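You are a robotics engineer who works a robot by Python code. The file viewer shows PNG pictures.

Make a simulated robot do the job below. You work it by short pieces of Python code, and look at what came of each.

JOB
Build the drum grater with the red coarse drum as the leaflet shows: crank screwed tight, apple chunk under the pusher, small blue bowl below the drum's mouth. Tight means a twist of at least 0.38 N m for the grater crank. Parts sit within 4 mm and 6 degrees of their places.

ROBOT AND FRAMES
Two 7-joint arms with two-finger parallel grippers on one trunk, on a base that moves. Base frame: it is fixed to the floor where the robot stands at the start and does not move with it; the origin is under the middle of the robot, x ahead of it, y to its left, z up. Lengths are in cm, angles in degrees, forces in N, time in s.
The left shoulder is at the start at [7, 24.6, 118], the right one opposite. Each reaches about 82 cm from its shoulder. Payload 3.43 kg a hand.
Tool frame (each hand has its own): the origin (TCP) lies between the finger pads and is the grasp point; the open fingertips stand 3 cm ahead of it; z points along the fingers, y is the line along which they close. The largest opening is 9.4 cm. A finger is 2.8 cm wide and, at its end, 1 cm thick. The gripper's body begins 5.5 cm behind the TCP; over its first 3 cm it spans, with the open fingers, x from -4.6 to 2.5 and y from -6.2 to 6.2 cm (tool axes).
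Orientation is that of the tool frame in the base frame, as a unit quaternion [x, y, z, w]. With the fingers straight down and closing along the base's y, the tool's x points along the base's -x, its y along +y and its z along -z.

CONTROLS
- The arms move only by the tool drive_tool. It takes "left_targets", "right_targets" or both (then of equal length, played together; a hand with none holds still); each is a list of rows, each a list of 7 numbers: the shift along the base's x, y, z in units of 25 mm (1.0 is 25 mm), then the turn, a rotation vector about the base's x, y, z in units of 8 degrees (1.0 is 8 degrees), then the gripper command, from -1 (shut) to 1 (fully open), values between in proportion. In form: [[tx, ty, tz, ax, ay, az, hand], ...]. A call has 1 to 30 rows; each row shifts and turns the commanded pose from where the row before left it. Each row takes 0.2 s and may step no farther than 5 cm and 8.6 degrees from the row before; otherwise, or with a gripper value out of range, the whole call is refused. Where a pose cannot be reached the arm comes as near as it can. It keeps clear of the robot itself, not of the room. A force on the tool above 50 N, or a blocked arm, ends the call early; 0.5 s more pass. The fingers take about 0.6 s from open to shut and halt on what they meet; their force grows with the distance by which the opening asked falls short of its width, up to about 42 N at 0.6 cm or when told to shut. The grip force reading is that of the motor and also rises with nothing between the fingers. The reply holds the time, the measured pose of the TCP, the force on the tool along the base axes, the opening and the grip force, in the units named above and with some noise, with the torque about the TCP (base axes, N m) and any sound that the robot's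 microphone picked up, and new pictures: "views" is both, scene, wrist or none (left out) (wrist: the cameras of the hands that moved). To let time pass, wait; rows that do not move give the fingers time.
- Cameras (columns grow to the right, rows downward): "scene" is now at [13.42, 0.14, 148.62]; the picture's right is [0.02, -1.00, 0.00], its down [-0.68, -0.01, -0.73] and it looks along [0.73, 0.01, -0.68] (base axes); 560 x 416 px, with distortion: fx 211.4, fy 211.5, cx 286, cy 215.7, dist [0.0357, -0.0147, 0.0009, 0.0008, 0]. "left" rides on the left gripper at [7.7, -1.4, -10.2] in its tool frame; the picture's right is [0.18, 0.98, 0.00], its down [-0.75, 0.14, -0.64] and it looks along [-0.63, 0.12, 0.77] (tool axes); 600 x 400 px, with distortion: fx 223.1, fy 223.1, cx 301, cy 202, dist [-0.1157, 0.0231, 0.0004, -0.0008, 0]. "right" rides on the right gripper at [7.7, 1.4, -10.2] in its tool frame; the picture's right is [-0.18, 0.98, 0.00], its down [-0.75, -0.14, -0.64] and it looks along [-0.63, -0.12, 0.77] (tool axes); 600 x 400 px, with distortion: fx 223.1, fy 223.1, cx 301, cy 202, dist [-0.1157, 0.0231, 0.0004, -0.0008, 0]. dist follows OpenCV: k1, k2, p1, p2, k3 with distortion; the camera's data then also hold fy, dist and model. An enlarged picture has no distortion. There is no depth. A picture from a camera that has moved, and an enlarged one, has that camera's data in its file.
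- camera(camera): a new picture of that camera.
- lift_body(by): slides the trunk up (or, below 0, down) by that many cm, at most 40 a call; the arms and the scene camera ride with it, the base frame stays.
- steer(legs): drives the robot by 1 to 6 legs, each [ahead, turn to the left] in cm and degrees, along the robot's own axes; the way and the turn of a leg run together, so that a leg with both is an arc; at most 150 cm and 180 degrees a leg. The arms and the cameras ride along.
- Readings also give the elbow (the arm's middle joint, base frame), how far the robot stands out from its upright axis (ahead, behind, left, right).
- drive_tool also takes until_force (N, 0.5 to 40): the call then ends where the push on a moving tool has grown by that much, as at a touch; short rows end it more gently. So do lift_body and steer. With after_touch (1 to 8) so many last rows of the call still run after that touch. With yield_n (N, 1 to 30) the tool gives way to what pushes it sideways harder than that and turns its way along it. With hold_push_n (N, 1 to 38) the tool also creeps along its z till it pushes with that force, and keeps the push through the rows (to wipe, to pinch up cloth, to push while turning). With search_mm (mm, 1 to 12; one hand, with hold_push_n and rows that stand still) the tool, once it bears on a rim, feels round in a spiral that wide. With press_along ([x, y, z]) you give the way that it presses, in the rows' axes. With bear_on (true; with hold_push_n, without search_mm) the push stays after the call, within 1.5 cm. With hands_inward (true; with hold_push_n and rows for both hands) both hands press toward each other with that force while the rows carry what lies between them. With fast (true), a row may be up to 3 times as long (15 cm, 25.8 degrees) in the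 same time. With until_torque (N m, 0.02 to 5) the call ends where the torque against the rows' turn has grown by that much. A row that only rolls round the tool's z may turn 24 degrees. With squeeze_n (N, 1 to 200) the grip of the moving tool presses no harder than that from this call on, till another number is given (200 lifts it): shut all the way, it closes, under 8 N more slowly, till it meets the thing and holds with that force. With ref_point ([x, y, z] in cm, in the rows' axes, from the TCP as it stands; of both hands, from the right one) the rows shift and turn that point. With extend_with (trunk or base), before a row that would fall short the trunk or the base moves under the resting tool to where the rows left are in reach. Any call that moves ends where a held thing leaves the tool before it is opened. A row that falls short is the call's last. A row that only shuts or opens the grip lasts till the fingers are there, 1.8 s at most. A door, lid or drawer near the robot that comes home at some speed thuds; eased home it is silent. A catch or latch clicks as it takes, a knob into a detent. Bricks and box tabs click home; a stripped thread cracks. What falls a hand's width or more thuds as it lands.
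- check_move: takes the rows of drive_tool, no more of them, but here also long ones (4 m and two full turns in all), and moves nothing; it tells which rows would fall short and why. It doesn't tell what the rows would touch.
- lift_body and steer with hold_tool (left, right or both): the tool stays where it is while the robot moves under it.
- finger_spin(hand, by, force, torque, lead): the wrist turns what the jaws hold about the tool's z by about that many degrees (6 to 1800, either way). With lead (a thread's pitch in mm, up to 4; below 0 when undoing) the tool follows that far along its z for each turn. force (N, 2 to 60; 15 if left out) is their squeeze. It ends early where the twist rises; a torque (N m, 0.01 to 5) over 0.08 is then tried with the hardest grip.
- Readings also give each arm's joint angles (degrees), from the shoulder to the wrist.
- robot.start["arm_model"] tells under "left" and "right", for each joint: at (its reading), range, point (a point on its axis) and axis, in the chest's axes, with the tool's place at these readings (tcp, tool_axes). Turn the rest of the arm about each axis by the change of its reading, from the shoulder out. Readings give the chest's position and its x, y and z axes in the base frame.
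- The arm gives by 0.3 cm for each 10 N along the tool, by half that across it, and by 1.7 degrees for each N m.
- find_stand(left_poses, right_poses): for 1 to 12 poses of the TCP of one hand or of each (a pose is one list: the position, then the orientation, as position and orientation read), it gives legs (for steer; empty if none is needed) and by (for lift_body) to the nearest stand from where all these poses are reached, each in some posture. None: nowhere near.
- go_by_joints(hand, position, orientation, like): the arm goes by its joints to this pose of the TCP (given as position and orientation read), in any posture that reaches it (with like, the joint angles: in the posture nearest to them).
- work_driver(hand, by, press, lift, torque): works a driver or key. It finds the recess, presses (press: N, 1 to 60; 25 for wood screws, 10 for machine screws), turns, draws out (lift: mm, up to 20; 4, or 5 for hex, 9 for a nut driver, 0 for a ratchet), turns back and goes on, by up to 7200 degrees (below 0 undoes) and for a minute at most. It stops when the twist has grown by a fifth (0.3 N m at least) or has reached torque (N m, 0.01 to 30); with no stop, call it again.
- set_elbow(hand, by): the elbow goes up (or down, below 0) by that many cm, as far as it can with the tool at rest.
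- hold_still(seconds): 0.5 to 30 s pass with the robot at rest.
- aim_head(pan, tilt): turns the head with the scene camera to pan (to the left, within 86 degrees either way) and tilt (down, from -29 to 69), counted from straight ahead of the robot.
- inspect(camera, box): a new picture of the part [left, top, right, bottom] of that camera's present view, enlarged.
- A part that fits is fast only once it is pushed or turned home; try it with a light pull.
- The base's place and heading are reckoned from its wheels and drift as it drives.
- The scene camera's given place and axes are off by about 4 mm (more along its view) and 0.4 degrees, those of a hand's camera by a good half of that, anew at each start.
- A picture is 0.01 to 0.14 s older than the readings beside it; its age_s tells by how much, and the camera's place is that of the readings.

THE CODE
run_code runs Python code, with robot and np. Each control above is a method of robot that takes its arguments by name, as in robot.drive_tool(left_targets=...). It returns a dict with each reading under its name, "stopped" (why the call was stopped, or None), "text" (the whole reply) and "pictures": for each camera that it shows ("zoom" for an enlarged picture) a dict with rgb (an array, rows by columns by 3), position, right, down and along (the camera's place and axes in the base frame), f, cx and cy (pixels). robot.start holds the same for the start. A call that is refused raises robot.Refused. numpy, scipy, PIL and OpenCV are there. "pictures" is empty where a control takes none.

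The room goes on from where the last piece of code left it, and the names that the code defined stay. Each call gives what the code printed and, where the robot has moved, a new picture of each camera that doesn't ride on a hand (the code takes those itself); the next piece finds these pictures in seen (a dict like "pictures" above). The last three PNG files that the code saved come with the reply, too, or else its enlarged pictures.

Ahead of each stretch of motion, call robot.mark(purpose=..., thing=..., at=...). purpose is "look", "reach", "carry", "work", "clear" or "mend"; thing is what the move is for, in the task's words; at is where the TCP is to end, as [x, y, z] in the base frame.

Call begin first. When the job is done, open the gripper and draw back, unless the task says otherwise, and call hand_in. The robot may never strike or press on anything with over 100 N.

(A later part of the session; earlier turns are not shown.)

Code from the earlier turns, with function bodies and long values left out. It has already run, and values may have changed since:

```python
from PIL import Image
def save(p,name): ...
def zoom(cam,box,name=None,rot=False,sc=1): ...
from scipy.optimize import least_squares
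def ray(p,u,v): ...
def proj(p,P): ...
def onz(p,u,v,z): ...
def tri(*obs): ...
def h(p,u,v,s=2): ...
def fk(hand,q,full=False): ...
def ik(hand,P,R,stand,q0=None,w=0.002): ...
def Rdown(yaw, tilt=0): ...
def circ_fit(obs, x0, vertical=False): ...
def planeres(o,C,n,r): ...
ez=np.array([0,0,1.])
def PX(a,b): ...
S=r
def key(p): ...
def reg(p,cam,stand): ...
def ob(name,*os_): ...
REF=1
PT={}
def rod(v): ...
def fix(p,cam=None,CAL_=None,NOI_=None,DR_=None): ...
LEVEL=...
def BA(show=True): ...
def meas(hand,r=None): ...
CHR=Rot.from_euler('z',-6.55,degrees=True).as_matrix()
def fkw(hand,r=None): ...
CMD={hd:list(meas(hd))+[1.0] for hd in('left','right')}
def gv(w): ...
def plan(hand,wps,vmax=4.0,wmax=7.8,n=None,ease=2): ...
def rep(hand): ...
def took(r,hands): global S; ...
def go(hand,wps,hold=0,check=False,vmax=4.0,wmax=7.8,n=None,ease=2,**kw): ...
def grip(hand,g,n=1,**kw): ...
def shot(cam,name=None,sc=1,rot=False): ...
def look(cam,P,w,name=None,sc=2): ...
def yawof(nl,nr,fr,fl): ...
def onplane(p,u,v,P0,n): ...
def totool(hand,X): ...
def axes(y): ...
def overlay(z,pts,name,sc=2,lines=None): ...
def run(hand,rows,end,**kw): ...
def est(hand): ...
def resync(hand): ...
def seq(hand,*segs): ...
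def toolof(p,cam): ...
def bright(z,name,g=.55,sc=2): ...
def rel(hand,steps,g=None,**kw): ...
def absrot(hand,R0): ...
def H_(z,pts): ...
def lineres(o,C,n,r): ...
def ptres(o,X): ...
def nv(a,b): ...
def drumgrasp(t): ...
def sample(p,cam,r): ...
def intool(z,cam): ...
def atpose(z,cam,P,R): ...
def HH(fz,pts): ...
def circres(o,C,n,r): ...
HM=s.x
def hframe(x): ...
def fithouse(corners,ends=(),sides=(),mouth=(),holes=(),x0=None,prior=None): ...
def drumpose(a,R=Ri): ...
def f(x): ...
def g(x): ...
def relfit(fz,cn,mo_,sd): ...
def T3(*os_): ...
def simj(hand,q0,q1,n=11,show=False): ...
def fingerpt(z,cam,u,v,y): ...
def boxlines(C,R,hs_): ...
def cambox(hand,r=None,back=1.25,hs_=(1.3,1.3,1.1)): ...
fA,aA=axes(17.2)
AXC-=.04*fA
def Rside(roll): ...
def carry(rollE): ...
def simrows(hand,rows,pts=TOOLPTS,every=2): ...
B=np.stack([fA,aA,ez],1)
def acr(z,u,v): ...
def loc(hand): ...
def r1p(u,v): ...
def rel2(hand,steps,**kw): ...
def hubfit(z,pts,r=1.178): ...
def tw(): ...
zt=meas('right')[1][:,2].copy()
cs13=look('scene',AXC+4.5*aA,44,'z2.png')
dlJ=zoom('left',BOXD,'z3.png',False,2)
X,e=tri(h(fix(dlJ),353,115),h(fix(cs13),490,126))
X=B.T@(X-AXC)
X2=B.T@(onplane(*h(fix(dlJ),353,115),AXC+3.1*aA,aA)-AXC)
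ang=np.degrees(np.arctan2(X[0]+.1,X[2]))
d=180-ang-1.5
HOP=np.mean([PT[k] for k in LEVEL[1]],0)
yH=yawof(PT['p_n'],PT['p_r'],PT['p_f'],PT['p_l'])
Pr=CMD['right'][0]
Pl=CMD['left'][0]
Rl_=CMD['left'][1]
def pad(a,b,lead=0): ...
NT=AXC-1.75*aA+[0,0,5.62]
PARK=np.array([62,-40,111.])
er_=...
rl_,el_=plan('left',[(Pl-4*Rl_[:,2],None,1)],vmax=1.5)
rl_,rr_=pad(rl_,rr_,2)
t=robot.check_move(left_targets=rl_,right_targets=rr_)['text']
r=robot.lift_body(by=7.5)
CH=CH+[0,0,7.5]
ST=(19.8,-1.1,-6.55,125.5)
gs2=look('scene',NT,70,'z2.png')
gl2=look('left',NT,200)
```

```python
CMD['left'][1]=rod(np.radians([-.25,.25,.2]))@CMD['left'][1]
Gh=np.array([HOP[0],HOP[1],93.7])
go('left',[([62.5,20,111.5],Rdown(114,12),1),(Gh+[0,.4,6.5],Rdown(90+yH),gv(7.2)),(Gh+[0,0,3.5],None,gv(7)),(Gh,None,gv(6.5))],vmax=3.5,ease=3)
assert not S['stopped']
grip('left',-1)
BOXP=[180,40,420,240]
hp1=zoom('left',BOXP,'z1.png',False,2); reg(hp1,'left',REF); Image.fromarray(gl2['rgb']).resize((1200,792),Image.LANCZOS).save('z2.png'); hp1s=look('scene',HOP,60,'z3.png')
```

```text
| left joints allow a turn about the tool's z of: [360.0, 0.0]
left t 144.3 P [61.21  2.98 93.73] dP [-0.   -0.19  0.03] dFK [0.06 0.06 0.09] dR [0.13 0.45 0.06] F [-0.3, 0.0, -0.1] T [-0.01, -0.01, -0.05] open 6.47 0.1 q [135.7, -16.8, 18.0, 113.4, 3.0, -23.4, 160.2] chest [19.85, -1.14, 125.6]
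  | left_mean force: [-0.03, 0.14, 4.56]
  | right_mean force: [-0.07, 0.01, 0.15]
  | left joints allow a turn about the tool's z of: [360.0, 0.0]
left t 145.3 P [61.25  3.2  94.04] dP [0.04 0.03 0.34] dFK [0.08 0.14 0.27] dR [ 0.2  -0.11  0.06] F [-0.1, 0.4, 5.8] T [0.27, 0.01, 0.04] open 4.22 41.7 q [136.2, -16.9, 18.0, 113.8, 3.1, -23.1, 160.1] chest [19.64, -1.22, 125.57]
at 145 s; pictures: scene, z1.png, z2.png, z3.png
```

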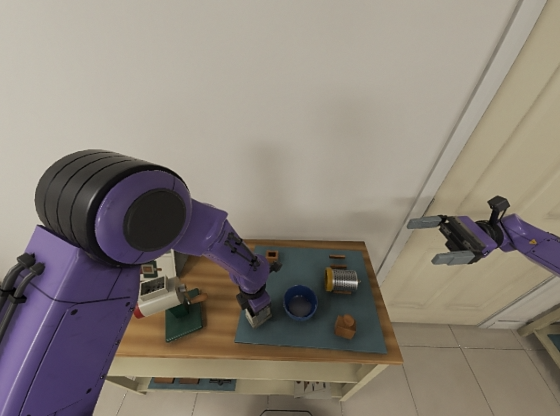

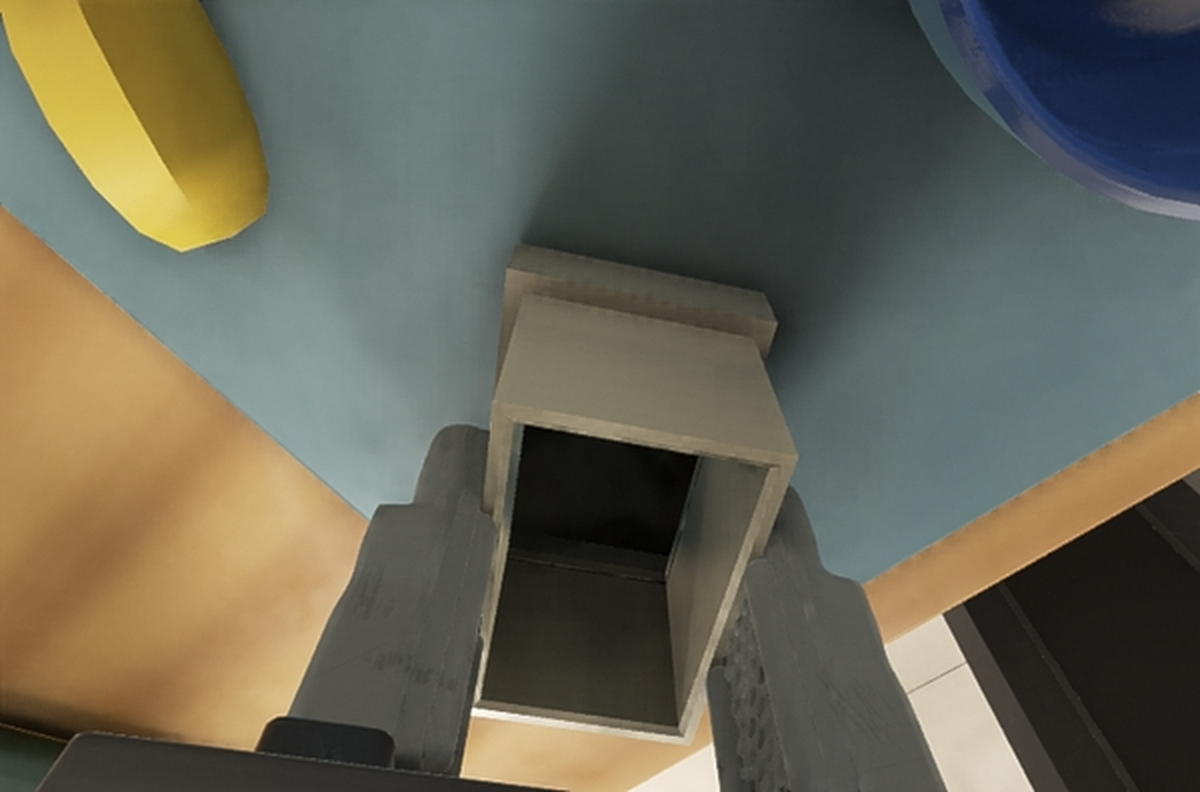

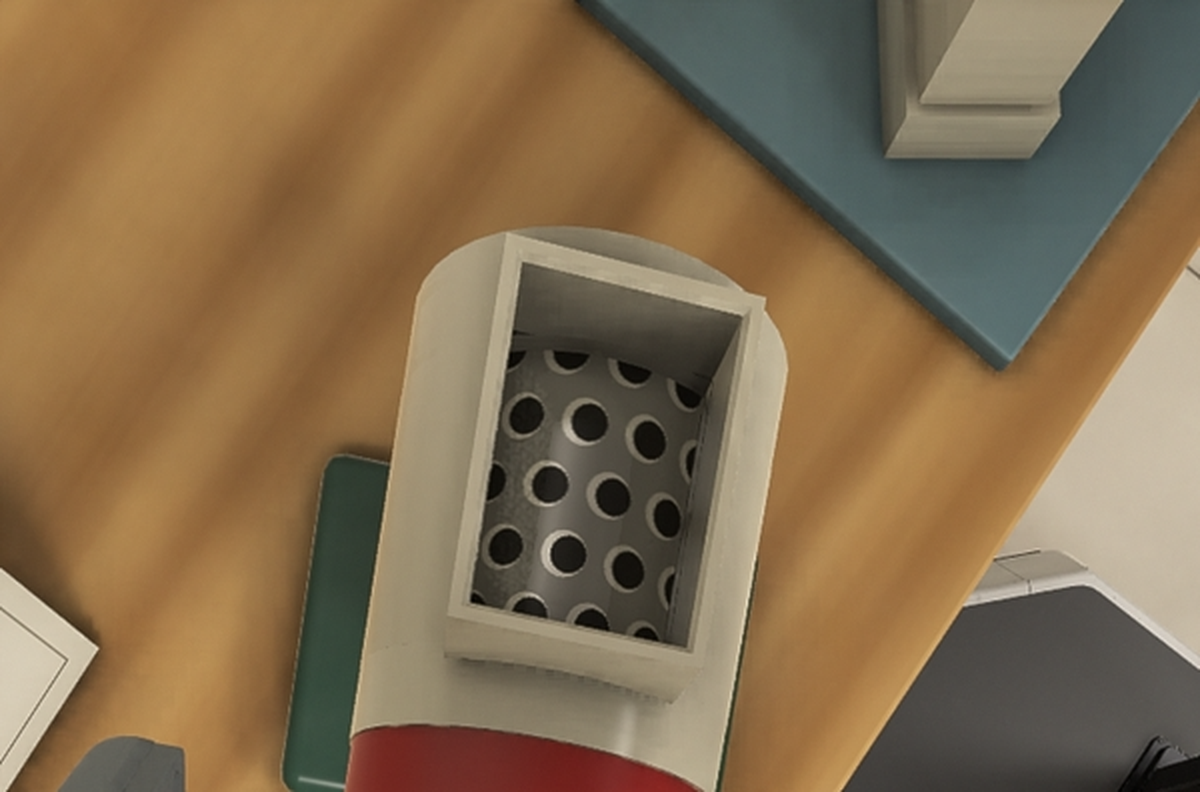

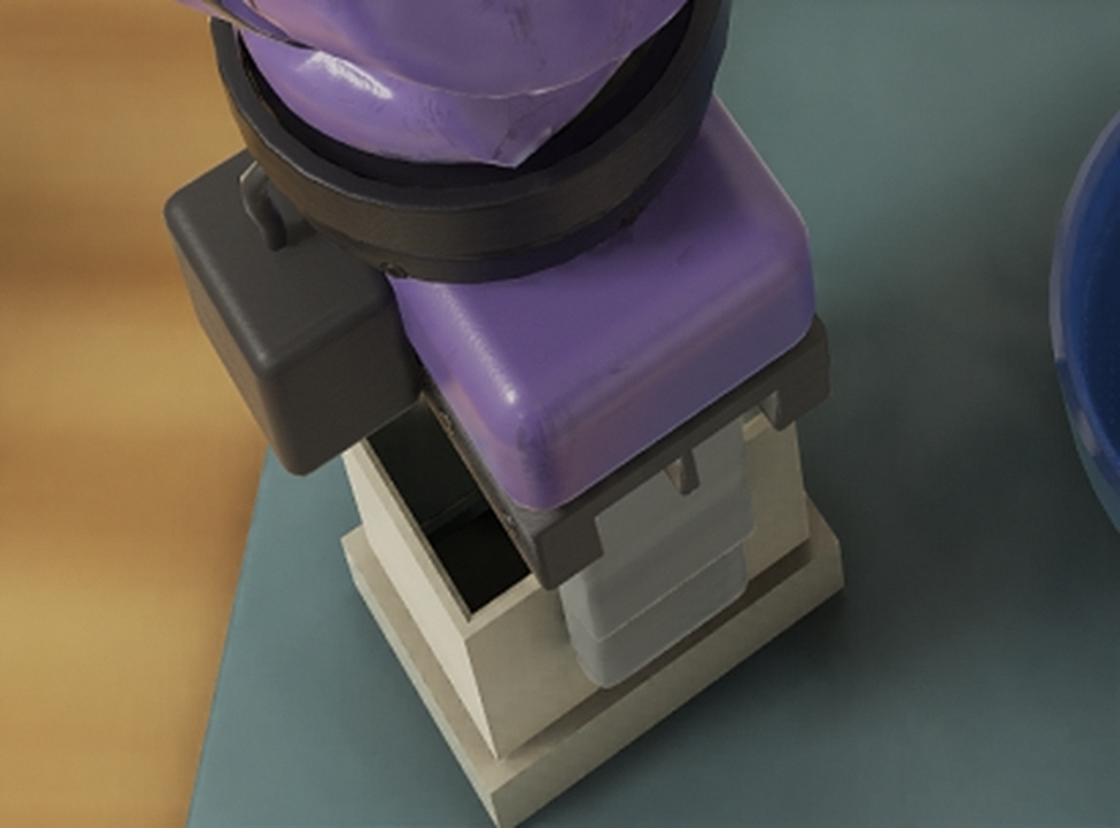

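```python
def fithop(z,pts):
    fz=intool(z,'left')
    M={'fr':[2.99,-2.14,0],'nr':[2.99,2.14,0],'nl':[-2.99,2.14,0],'sfr':[3.34,-2.49,4.82],'snr':[3.34,2.49,4.82],'bfr':[3.34,-2.49,6.6],'bnr':[3.34,2.49,6.6]}
    s=least_squares(lambda x:np.concatenate([ptres(h(fz,*uv),x[:3]+rod(np.radians(x[3:]))@M[k]) for k,uv in pts.items()]),np.zeros(6))
    print('hopper top in tool',s.x,'bottom',s.x[:3]+rod(np.radians(s.x[3:]))@[0,0,6.6],np.abs(s.fun).max()); return s.x
HT=fithop(hp1,{'fr':(492,402),'nr':(797,458),'nl':(690,744),'sfr':(505,268),'snr':(777,323),'bfr':(518,244),'bnr':(764,293)})
f2,g2=fix(gs2),fix(gl2)
cs=[('nl',h(f2,355,606)),('nr',h(f2,769,470)),('fr',h(f2,768,254)),('fl',h(f2,375,378))]; cl=[('fr',h(g2,507,232)),('nr',h(g2,767,297)),('fl',h(g2,447,617)),('nl',h(g2,705,667))]
HX4=fithouse(cs+cl,prior=lambda x:[(x[2]-100.3)*.5,x[3]*.03,x[4]*.03]); C4,R4=hframe(HX4); NT=C4+R4@[0,-1.75,HM[0]]; yT=np.degrees(np.arctan2(R4[1,0],R4[0,0])); print(NT,yT)
robot.mark(purpose='carry',thing='hopper',at=[NT[0],NT[1],111])
go('left',[(Gh+[0,0,2],None,None)],vmax=1,hold=2)
hp2=zoom('left',BOXP,'z1.png',False,2); reg(hp2,'left',REF); ap_l2=look('left',[70,3,88.5],140,'z2.png')
```

```text
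hopper top in tool [-0.09 -0.06  0.29 -0.81  0.19 -0.14] bottom [-0.07  0.03  6.89] 0.03931905731542551
house: off ef,er,z [ -0.2   -0.14 100.2 ] rot about ef,er,z [ 0.09 -0.04 -0.65] rms 0.094
[ 64.2   29.   105.79] 16.74892192294878
  | left_mean force: [0.13, 0.15, -0.47]
  | right_mean force: [-0.24, 0.07, -0.06]
  | left joints allow a turn about the tool's z of: [360.0, 0.0]
left t 146.8 P [61.16  3.16 95.84] dP [-0.05 -0.01  0.14] dFK [-0.01  0.14  0.07] dR [-0.4   0.23  0.06] F [-0.7, -0.4, -0.7] T [0.01, -0.02, -0.01] open 4.22 42.4 q [139.4, -15.3, 19.0, 115.4, 4.0, -25.0, 159.9] chest [19.9, -1.24, 125.5]
at 147 s; pictures: scene, z1.png, z2.png
```

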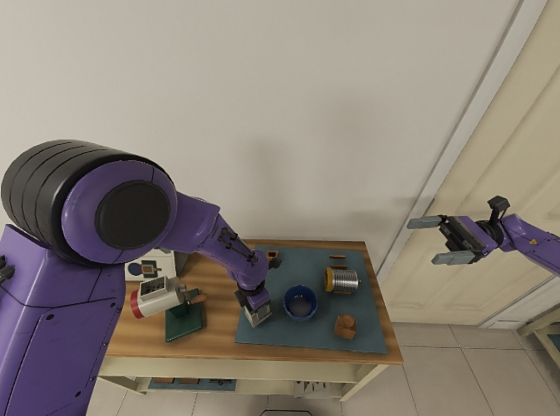

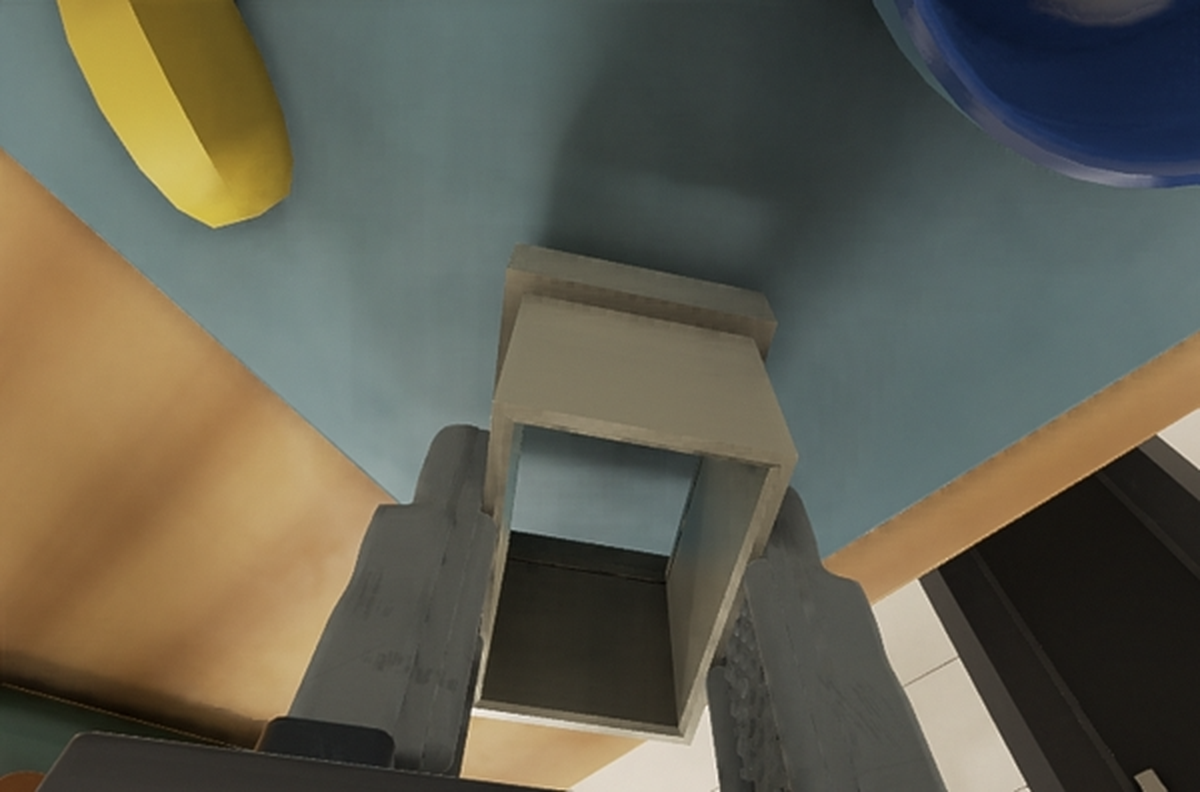

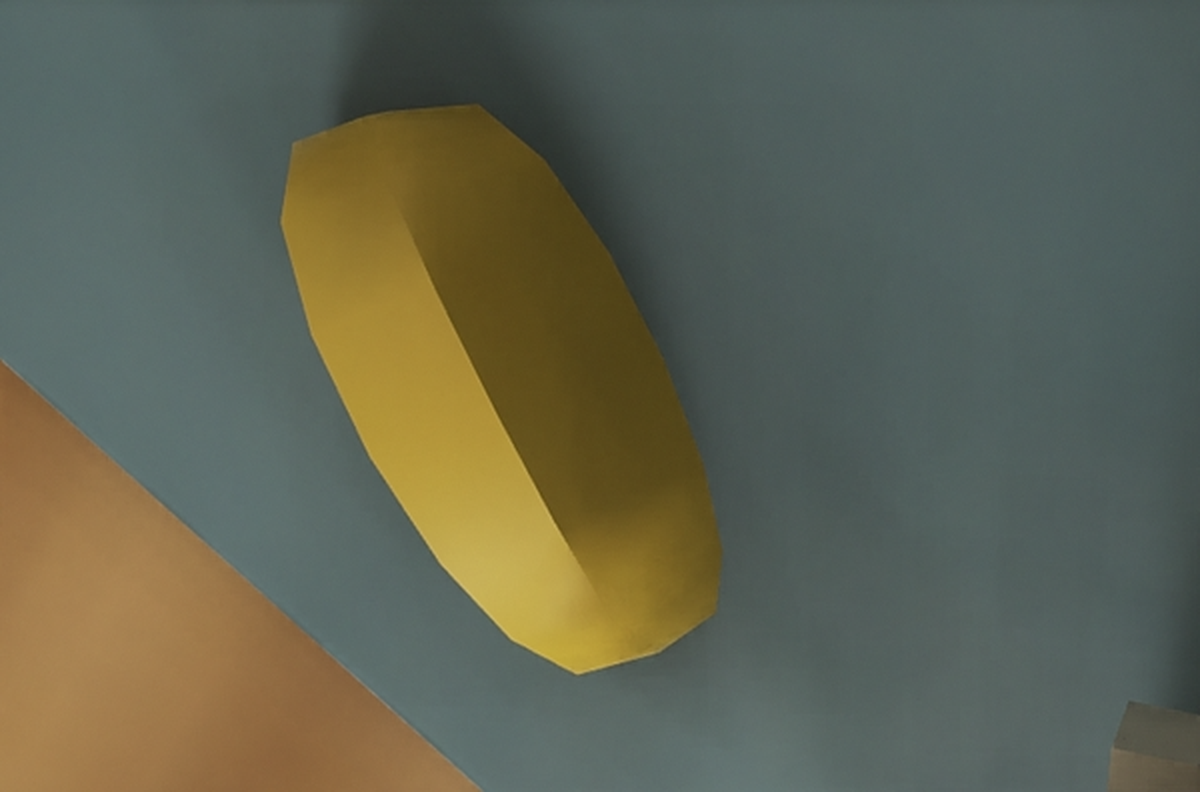

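```python
Rh=Rdown(90+16.9); A=np.array([64.27,28.92,113.7])+.07*Rh[:,0]
go('left',[([62,10,109.5],Rdown(116),None),([63.6,22,115],Rdown(109),None),(A,Rh,None)],vmax=3.8,ease=3)
hp3=zoom('left',[225,40,375,140],'z1.png',False,2); reg(hp3,'left',REF); hp3s=look('scene',NT+[0,0,1],56,'z2.png'); hp3r=look('right',NT+[0,0,1],100,'z3.png')
```

```text
| left hand out of reach, approached as far as the arm can: row 11 (row 11: joint 1, 7 at its end (1 is at the shoulder); short by 2.6 cm and 1.0 degrees)
  | left joints allow a turn about the tool's z of: [360.0, 0.0]
left t 149.7 P [ 63.79  23.85 114.62] dP [-0.5  -5.    0.92] dFK [-0.52 -5.    1.09] dR [-0.21  0.3   1.58] F [-0.1, 0.4, -1.8] T [-0.01, -0.01, 0.01] open 4.22 41.2 q [169.9, 48.1, 12.3, 122.9, -30.9, -80.8, 172.3] chest [19.92, -1.21, 125.48]
at 150 s; pictures: scene, z1.png, z2.png, z3.png
```

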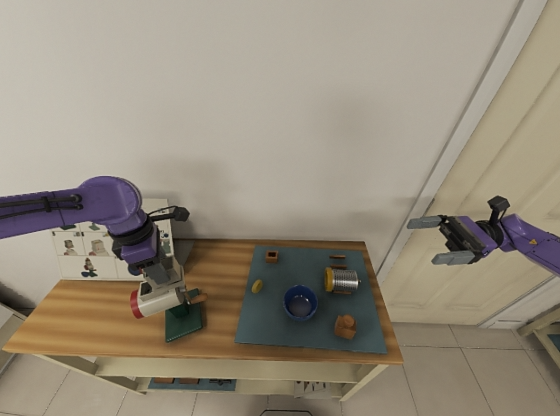

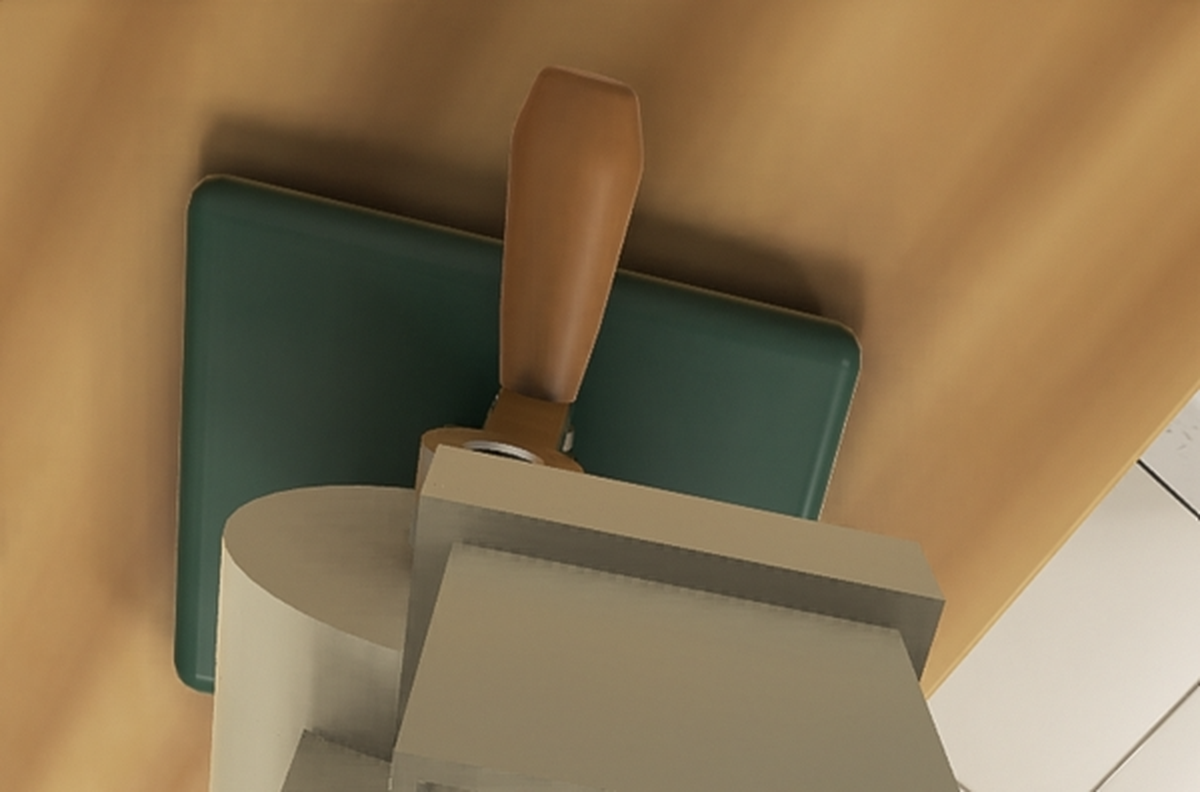

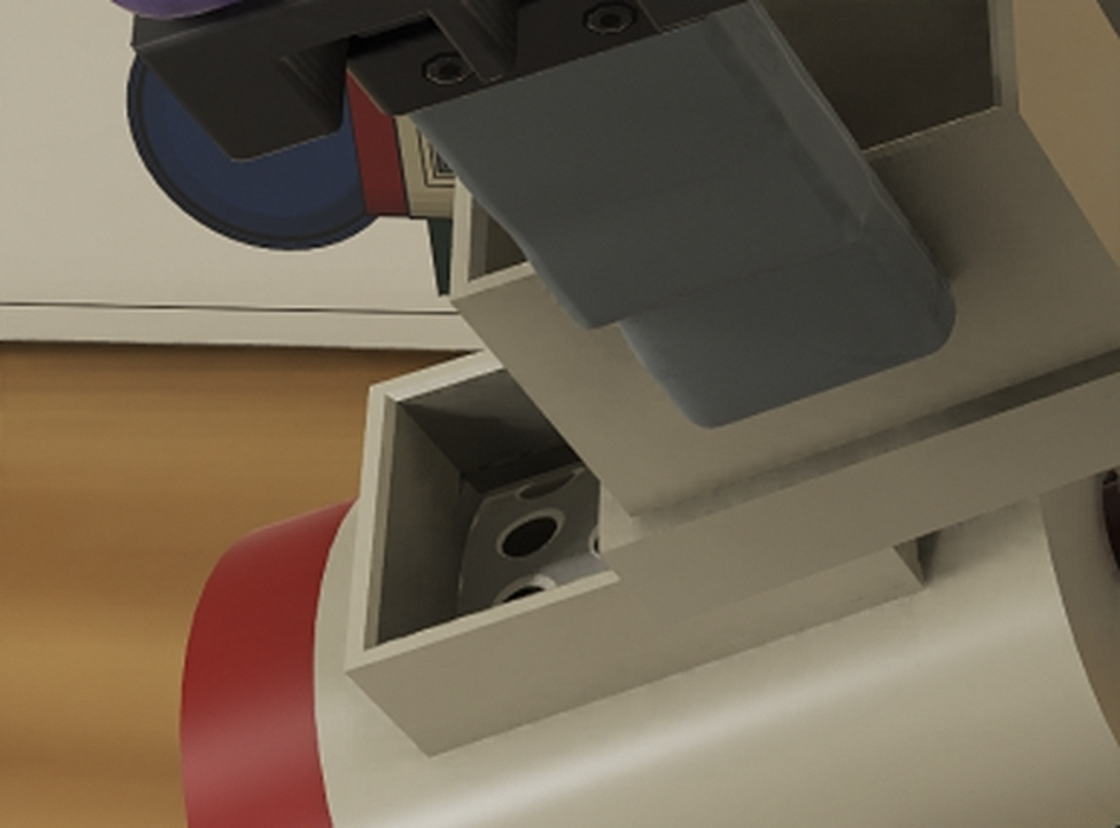

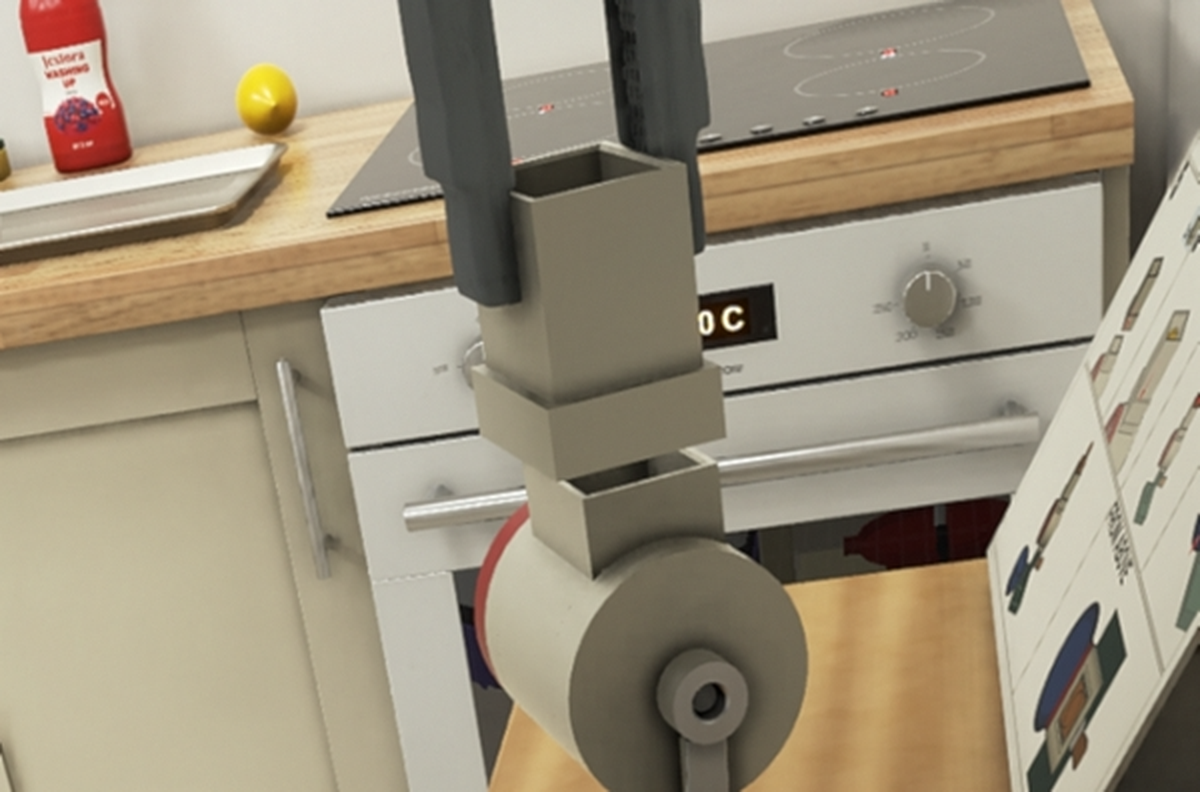

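```python
print(S['text'].split('\n')[-3:], S['stopped'],S['left_elbow'])
resync('left'); qn=np.array(S['left_joint angles'])
for q0 in ([166,-3,-19,121,25,-54,102],[170,15,-10,121,5,-55,125]):
    q,e=ik('left',A,Rh,ST,q0); print(q,e)
    for u in np.linspace(0,1,7):
        p,R=fk('left',qn*(1-u)+q*u); P=CH+CHR@p; R=CHR@R; print('  ',P,P+R@[0,0,6.9],np.degrees(np.arccos(-R[2,2])).round(1))
print(robot.check_move(left_targets=[[0,0,0,0,0,0,-1]])['text'])
go('left',[(A,Rh,None)],check=True)
go('left',[(A+[0,-1,1.2],Rdown(17),None),(A,Rdown(-73.1),None)],check=True)
```

```text
['chest position: [19.92, -1.21, 125.48]', 'chest axes: [[0.9935, -0.1142, -0.0002], [0.1142, 0.9935, -0.0001], [0.0002, 0.0001, 1.0]]', 'head pan, tilt: [1.0, 42.8]'] None [38.11, 42.94, 144.63]
[166.66  -3.35 -19.49 121.18  24.96 -55.69 103.04] 3.081155140831704e-05
   [ 63.77  23.85 114.79] [ 63.75  23.83 107.89] 0.2
   [ 62.16  23.84 113.35] [ 61.39  23.75 106.5 ] 6.4
   [ 61.16  24.17 112.43] [ 59.93  23.96 105.64] 10.4
   [ 60.9   24.81 111.95] [ 59.52  24.48 105.2 ] 11.9
   [ 61.38  25.8  111.94] [ 60.18  25.42 105.16] 10.6
   [ 62.56  27.16 112.48] [ 61.83  26.87 105.63] 6.5
code81:6: RuntimeWarning: invalid value encountered in arccos
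  p,R=fk('left',qn*(1-u)+q*u); P=CH+CHR@p; R=CHR@R; print('  ',P,P+R@[0,0,6.9],np.degrees(np.arccos(-R[2,2])).round(1))
   [ 64.29  28.85 113.75] [ 64.29  28.85 106.85] nan
[170.     7.54 -14.72 121.18   8.37 -55.29 116.56] 0.0010451950650775686
   [ 63.77  23.85 114.79] [ 63.75  23.83 107.89] 0.2
   [ 62.82  23.94 113.74] [ 62.32  23.85 106.86] 4.2
   [ 62.26  24.32 113.02] [ 61.47  24.16 106.17] 6.7
   [ 62.13  25.   112.62] [ 61.25  24.77 105.78] 7.6
   [ 62.46  25.97 112.57] [ 61.68  25.73 105.71] 6.8
   [ 63.2   27.26 112.91] [ 62.72  27.08 106.03] 4.2
   [ 64.29  28.85 113.75] [ 64.29  28.85 106.85] nan
every row is in reach
3 left hand would fall short: row 2 (row 2: joint 1, 7 at its end (1 is at the shoulder); short by 2.6 cm and 1.0 degrees; another posture of the arm reaches the last pose; with extend_with the robot looks for a place from which the rows are in reach)
26 every row is in reach
at 150 s; pictures: scene
```

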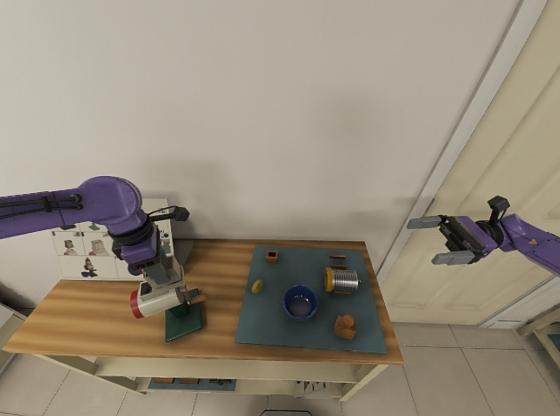

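```python
robot.mark(purpose='mend',thing='hopper',at=[NT[0],NT[1],113.8])
Rh=Rdown(-90+16.9); A=np.array([64.27,28.92,113.9])+.07*Rh[:,0]
go('left',[(A+[-.2,-2.4,.8],Rdown(17),None),(A,Rh,None)],wmax=17,ease=3,fast=True)
hp3=zoom('left',[225,40,375,140],'z1.png',False,2); reg(hp3,'left',REF); hp3s=look('scene',NT+[0,0,1],56,'z2.png'); hp3r=look('right',NT+[0,0,1],100,'z3.png')
```

```text
| left joints allow a turn about the tool's z of: [180.0, -170.0]
left t 153.0 P [ 64.48  29.02 113.89] dP [ 0.23  0.03 -0.01] dFK [ 0.19 -0.05  0.18] dR [-0.28  0.2   0.19] F [-0.8, 0.4, -1.5] T [0.03, 0.01, 0.0] open 4.22 42.0 q [144.3, 80.5, 45.8, 120.5, -39.6, -115.7, 9.3] chest [19.91, -1.21, 125.5]
at 153 s; pictures: scene, z1.png, z2.png, z3.png
```

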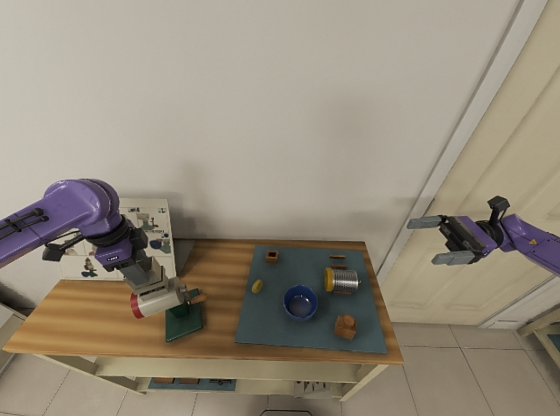

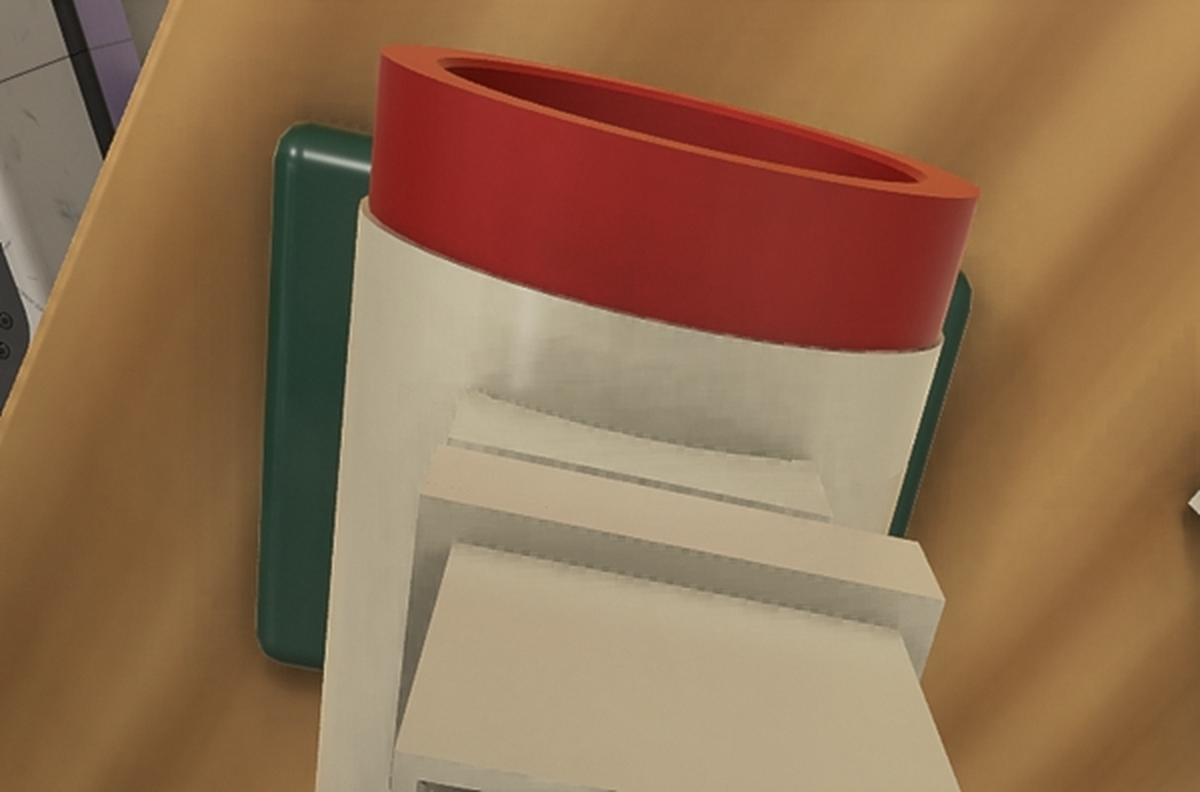

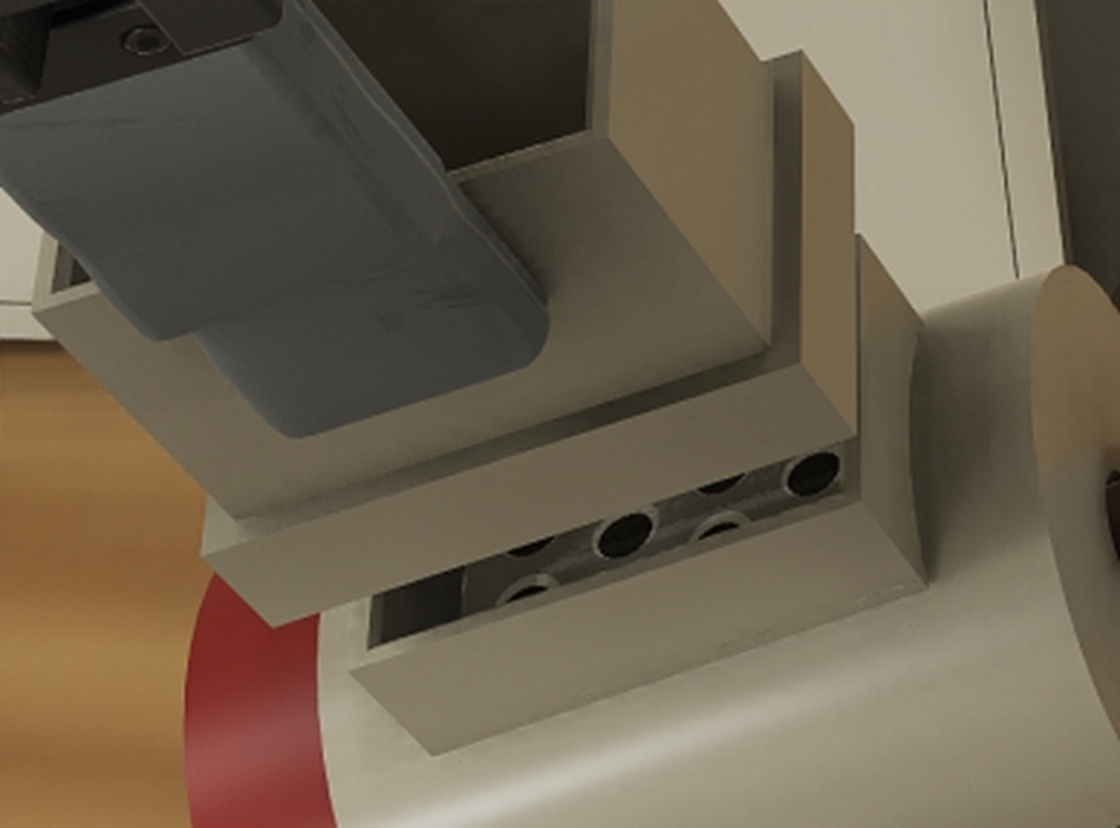

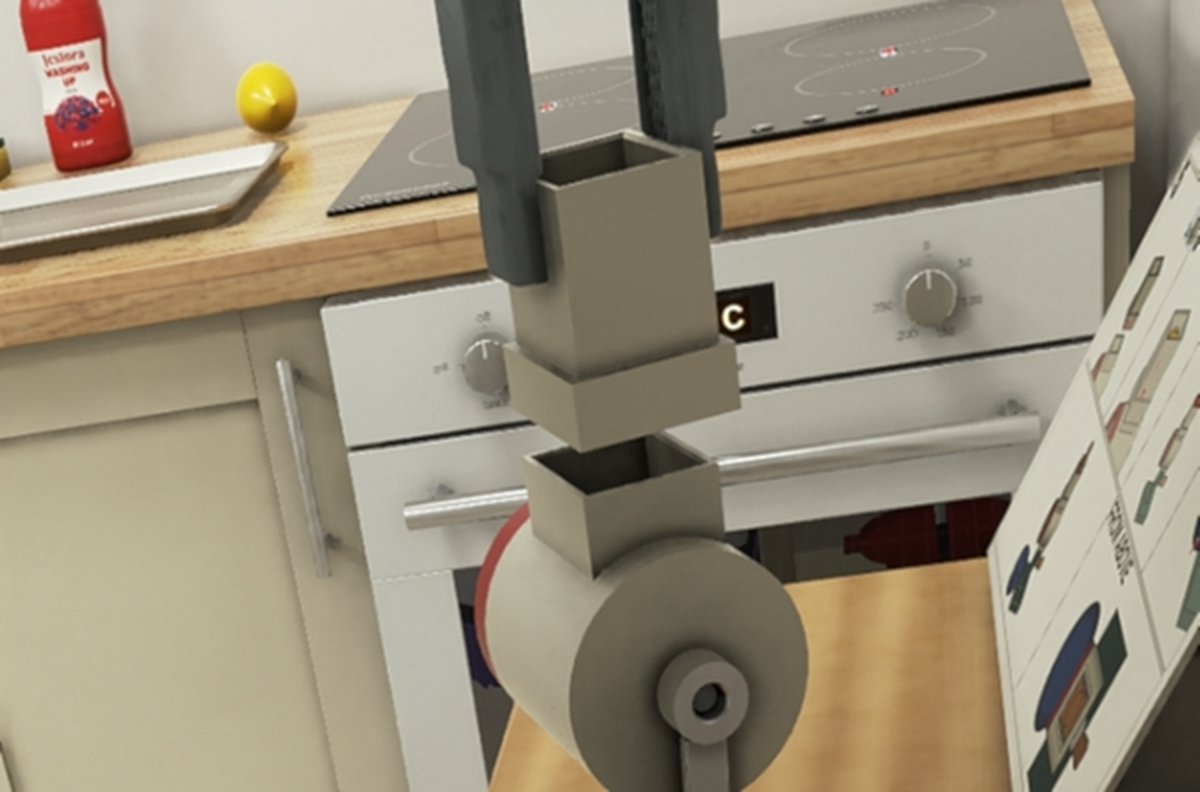

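```python
def relpose(views,x0,C0,yaw0,rp=.02):
    """views: list of (pic, fixed pts [(model,u,v)], moving pts [(model,u,v)]); model in (f,a,z)"""
    f0,a0=axes(yaw0); B0=np.stack([f0,a0,ez],1); n=len(views)
    def f(x):
        r=[]; Rf=rod(np.radians(x[6:9]))@B0; Rm=rod(np.radians(x[3:6]))@B0
        for i,(z,fx,mv) in enumerate(views):
            C=C0+x[9+3*i:12+3*i]; r.append(x[9+3*i:12+3*i]*.08)
            r+=[ptres(h(z,u,v),C+Rf@m_) for m_,u,v in fx]+[ptres(h(z,u,v),C+B0@x[:3]+Rm@m_) for m_,u,v in mv]
        r.append(x[3:9]*rp); return np.concatenate(r)
    s=least_squares(f,np.r_[x0,np.zeros(6+3*n)]); print('moving - fixed (f,a,z)',s.x[:3],'rot moving',B0.T@s.x[3:6],'rot fixed',B0.T@s.x[6:9],'cam shifts',s.x[9:],'max res',np.abs(s.fun).max().round(3)); return s.x,B0
nk={'nl':[-2.135,-3,0],'nr':[-2.135,3,0],'fr':[2.135,3,0],'fl':[2.135,-3,0]}
def sk(k,z): return [np.sign(nk[k][0])*2.49,np.sign(nk[k][1])*3.34,z]
def tp(k,z=6.6): return [nk[k][0],nk[k][1],z]
V=[(fix(hp3),[(nk['nl'],448,437),(nk['fl'],833,514)],[(sk('nl',0),438,445),(sk('fl',0),919,543),(sk('nl',1.78),419,494),(sk('fl',1.78),945,601)]),
(fix(hp3s),[(nk['nl'],349,669),(nk['nr'],860,500),(nk['fr'],860,234),(tp('nl',-2.35),434,755),(tp('nr',-2.35),929,587)],[(sk('nl',0),274,628),(sk('nr',0),855,437),(sk('fr',0),854,126),(sk('nl',1.78),200,556),(sk('nr',1.78),801,364),(sk('fr',1.78),802,50),(tp('nl'),31,312),(tp('nr'),608,137)]),
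(fix(hp3r),[(nk['nl'],524,457),(nk['nr'],585,497),(nk['fr'],717,461)],[(sk('nl',0),511,405),(sk('nr',0),580,452),(sk('fr',0),741,408),(sk('nl',1.78),503,344),(sk('nr',1.78),574,383),(sk('fr',1.78),736,341),(tp('nr'),555,190),(tp('fr'),701,151)])]
X,B0=relpose(V,[0,0,1.2],NT,16.9)
```

```text
moving - fixed (f,a,z) [0.32 0.08 1.41] rot moving [0.18 0.19 0.07] rot fixed [-0.35 -0.04 -0.11] cam shifts [-0.01 -0.06  0.2   0.24 -0.01 -0.02  0.42  0.03 -0.25] max res 0.055
at 153 s; pictures: none, as the robot has not moved
```

```python
P_pre=meas('left')[0]
rel('left',[(B0@[-.32,-.08,-.7],0,2),([0,0,-.9],0,4),([0,0,-1.8],0,6)],until_force=4)
print(B0.T@(meas('left')[0]-P_pre))
hp4=zoom('left',[225,40,375,140],'z1.png',False,2); reg(hp4,'left',REF); hp4s=look('scene',NT+[0,0,1],56,'z2.png'); hp4r=look('right',NT+[0,0,1],100,'z3.png')
```

```text
STOPPED: stopped in row 12 (left hand): the force on the tool changed by as much as was asked; the commanded pose now lies on the row's line, as far along as the tool got
  | left joints allow a turn about the tool's z of: [180.0, -170.0]
  | stopped in row 12 (left hand): the force on the tool changed by as much as was asked; the commanded pose now lies on the row's line, as far along as the tool got
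left t 156.0 P [ 64.15  28.89 111.33] dP [ 0.23 -0.08  0.83] dFK [ 0.17 -0.02  0.78] dR [-0.23 -0.12 -0.23] F [-0.3, -0.1, -0.3] T [0.05, 0.0, -0.02] open 4.22 41.7 q [142.0, 82.4, 44.1, 122.6, -45.5, -111.6, 7.4] chest [19.91, -1.23, 125.49]
[-0.35  0.03 -2.56]
at 156 s; pictures: scene, z1.png, z2.png, z3.png
```

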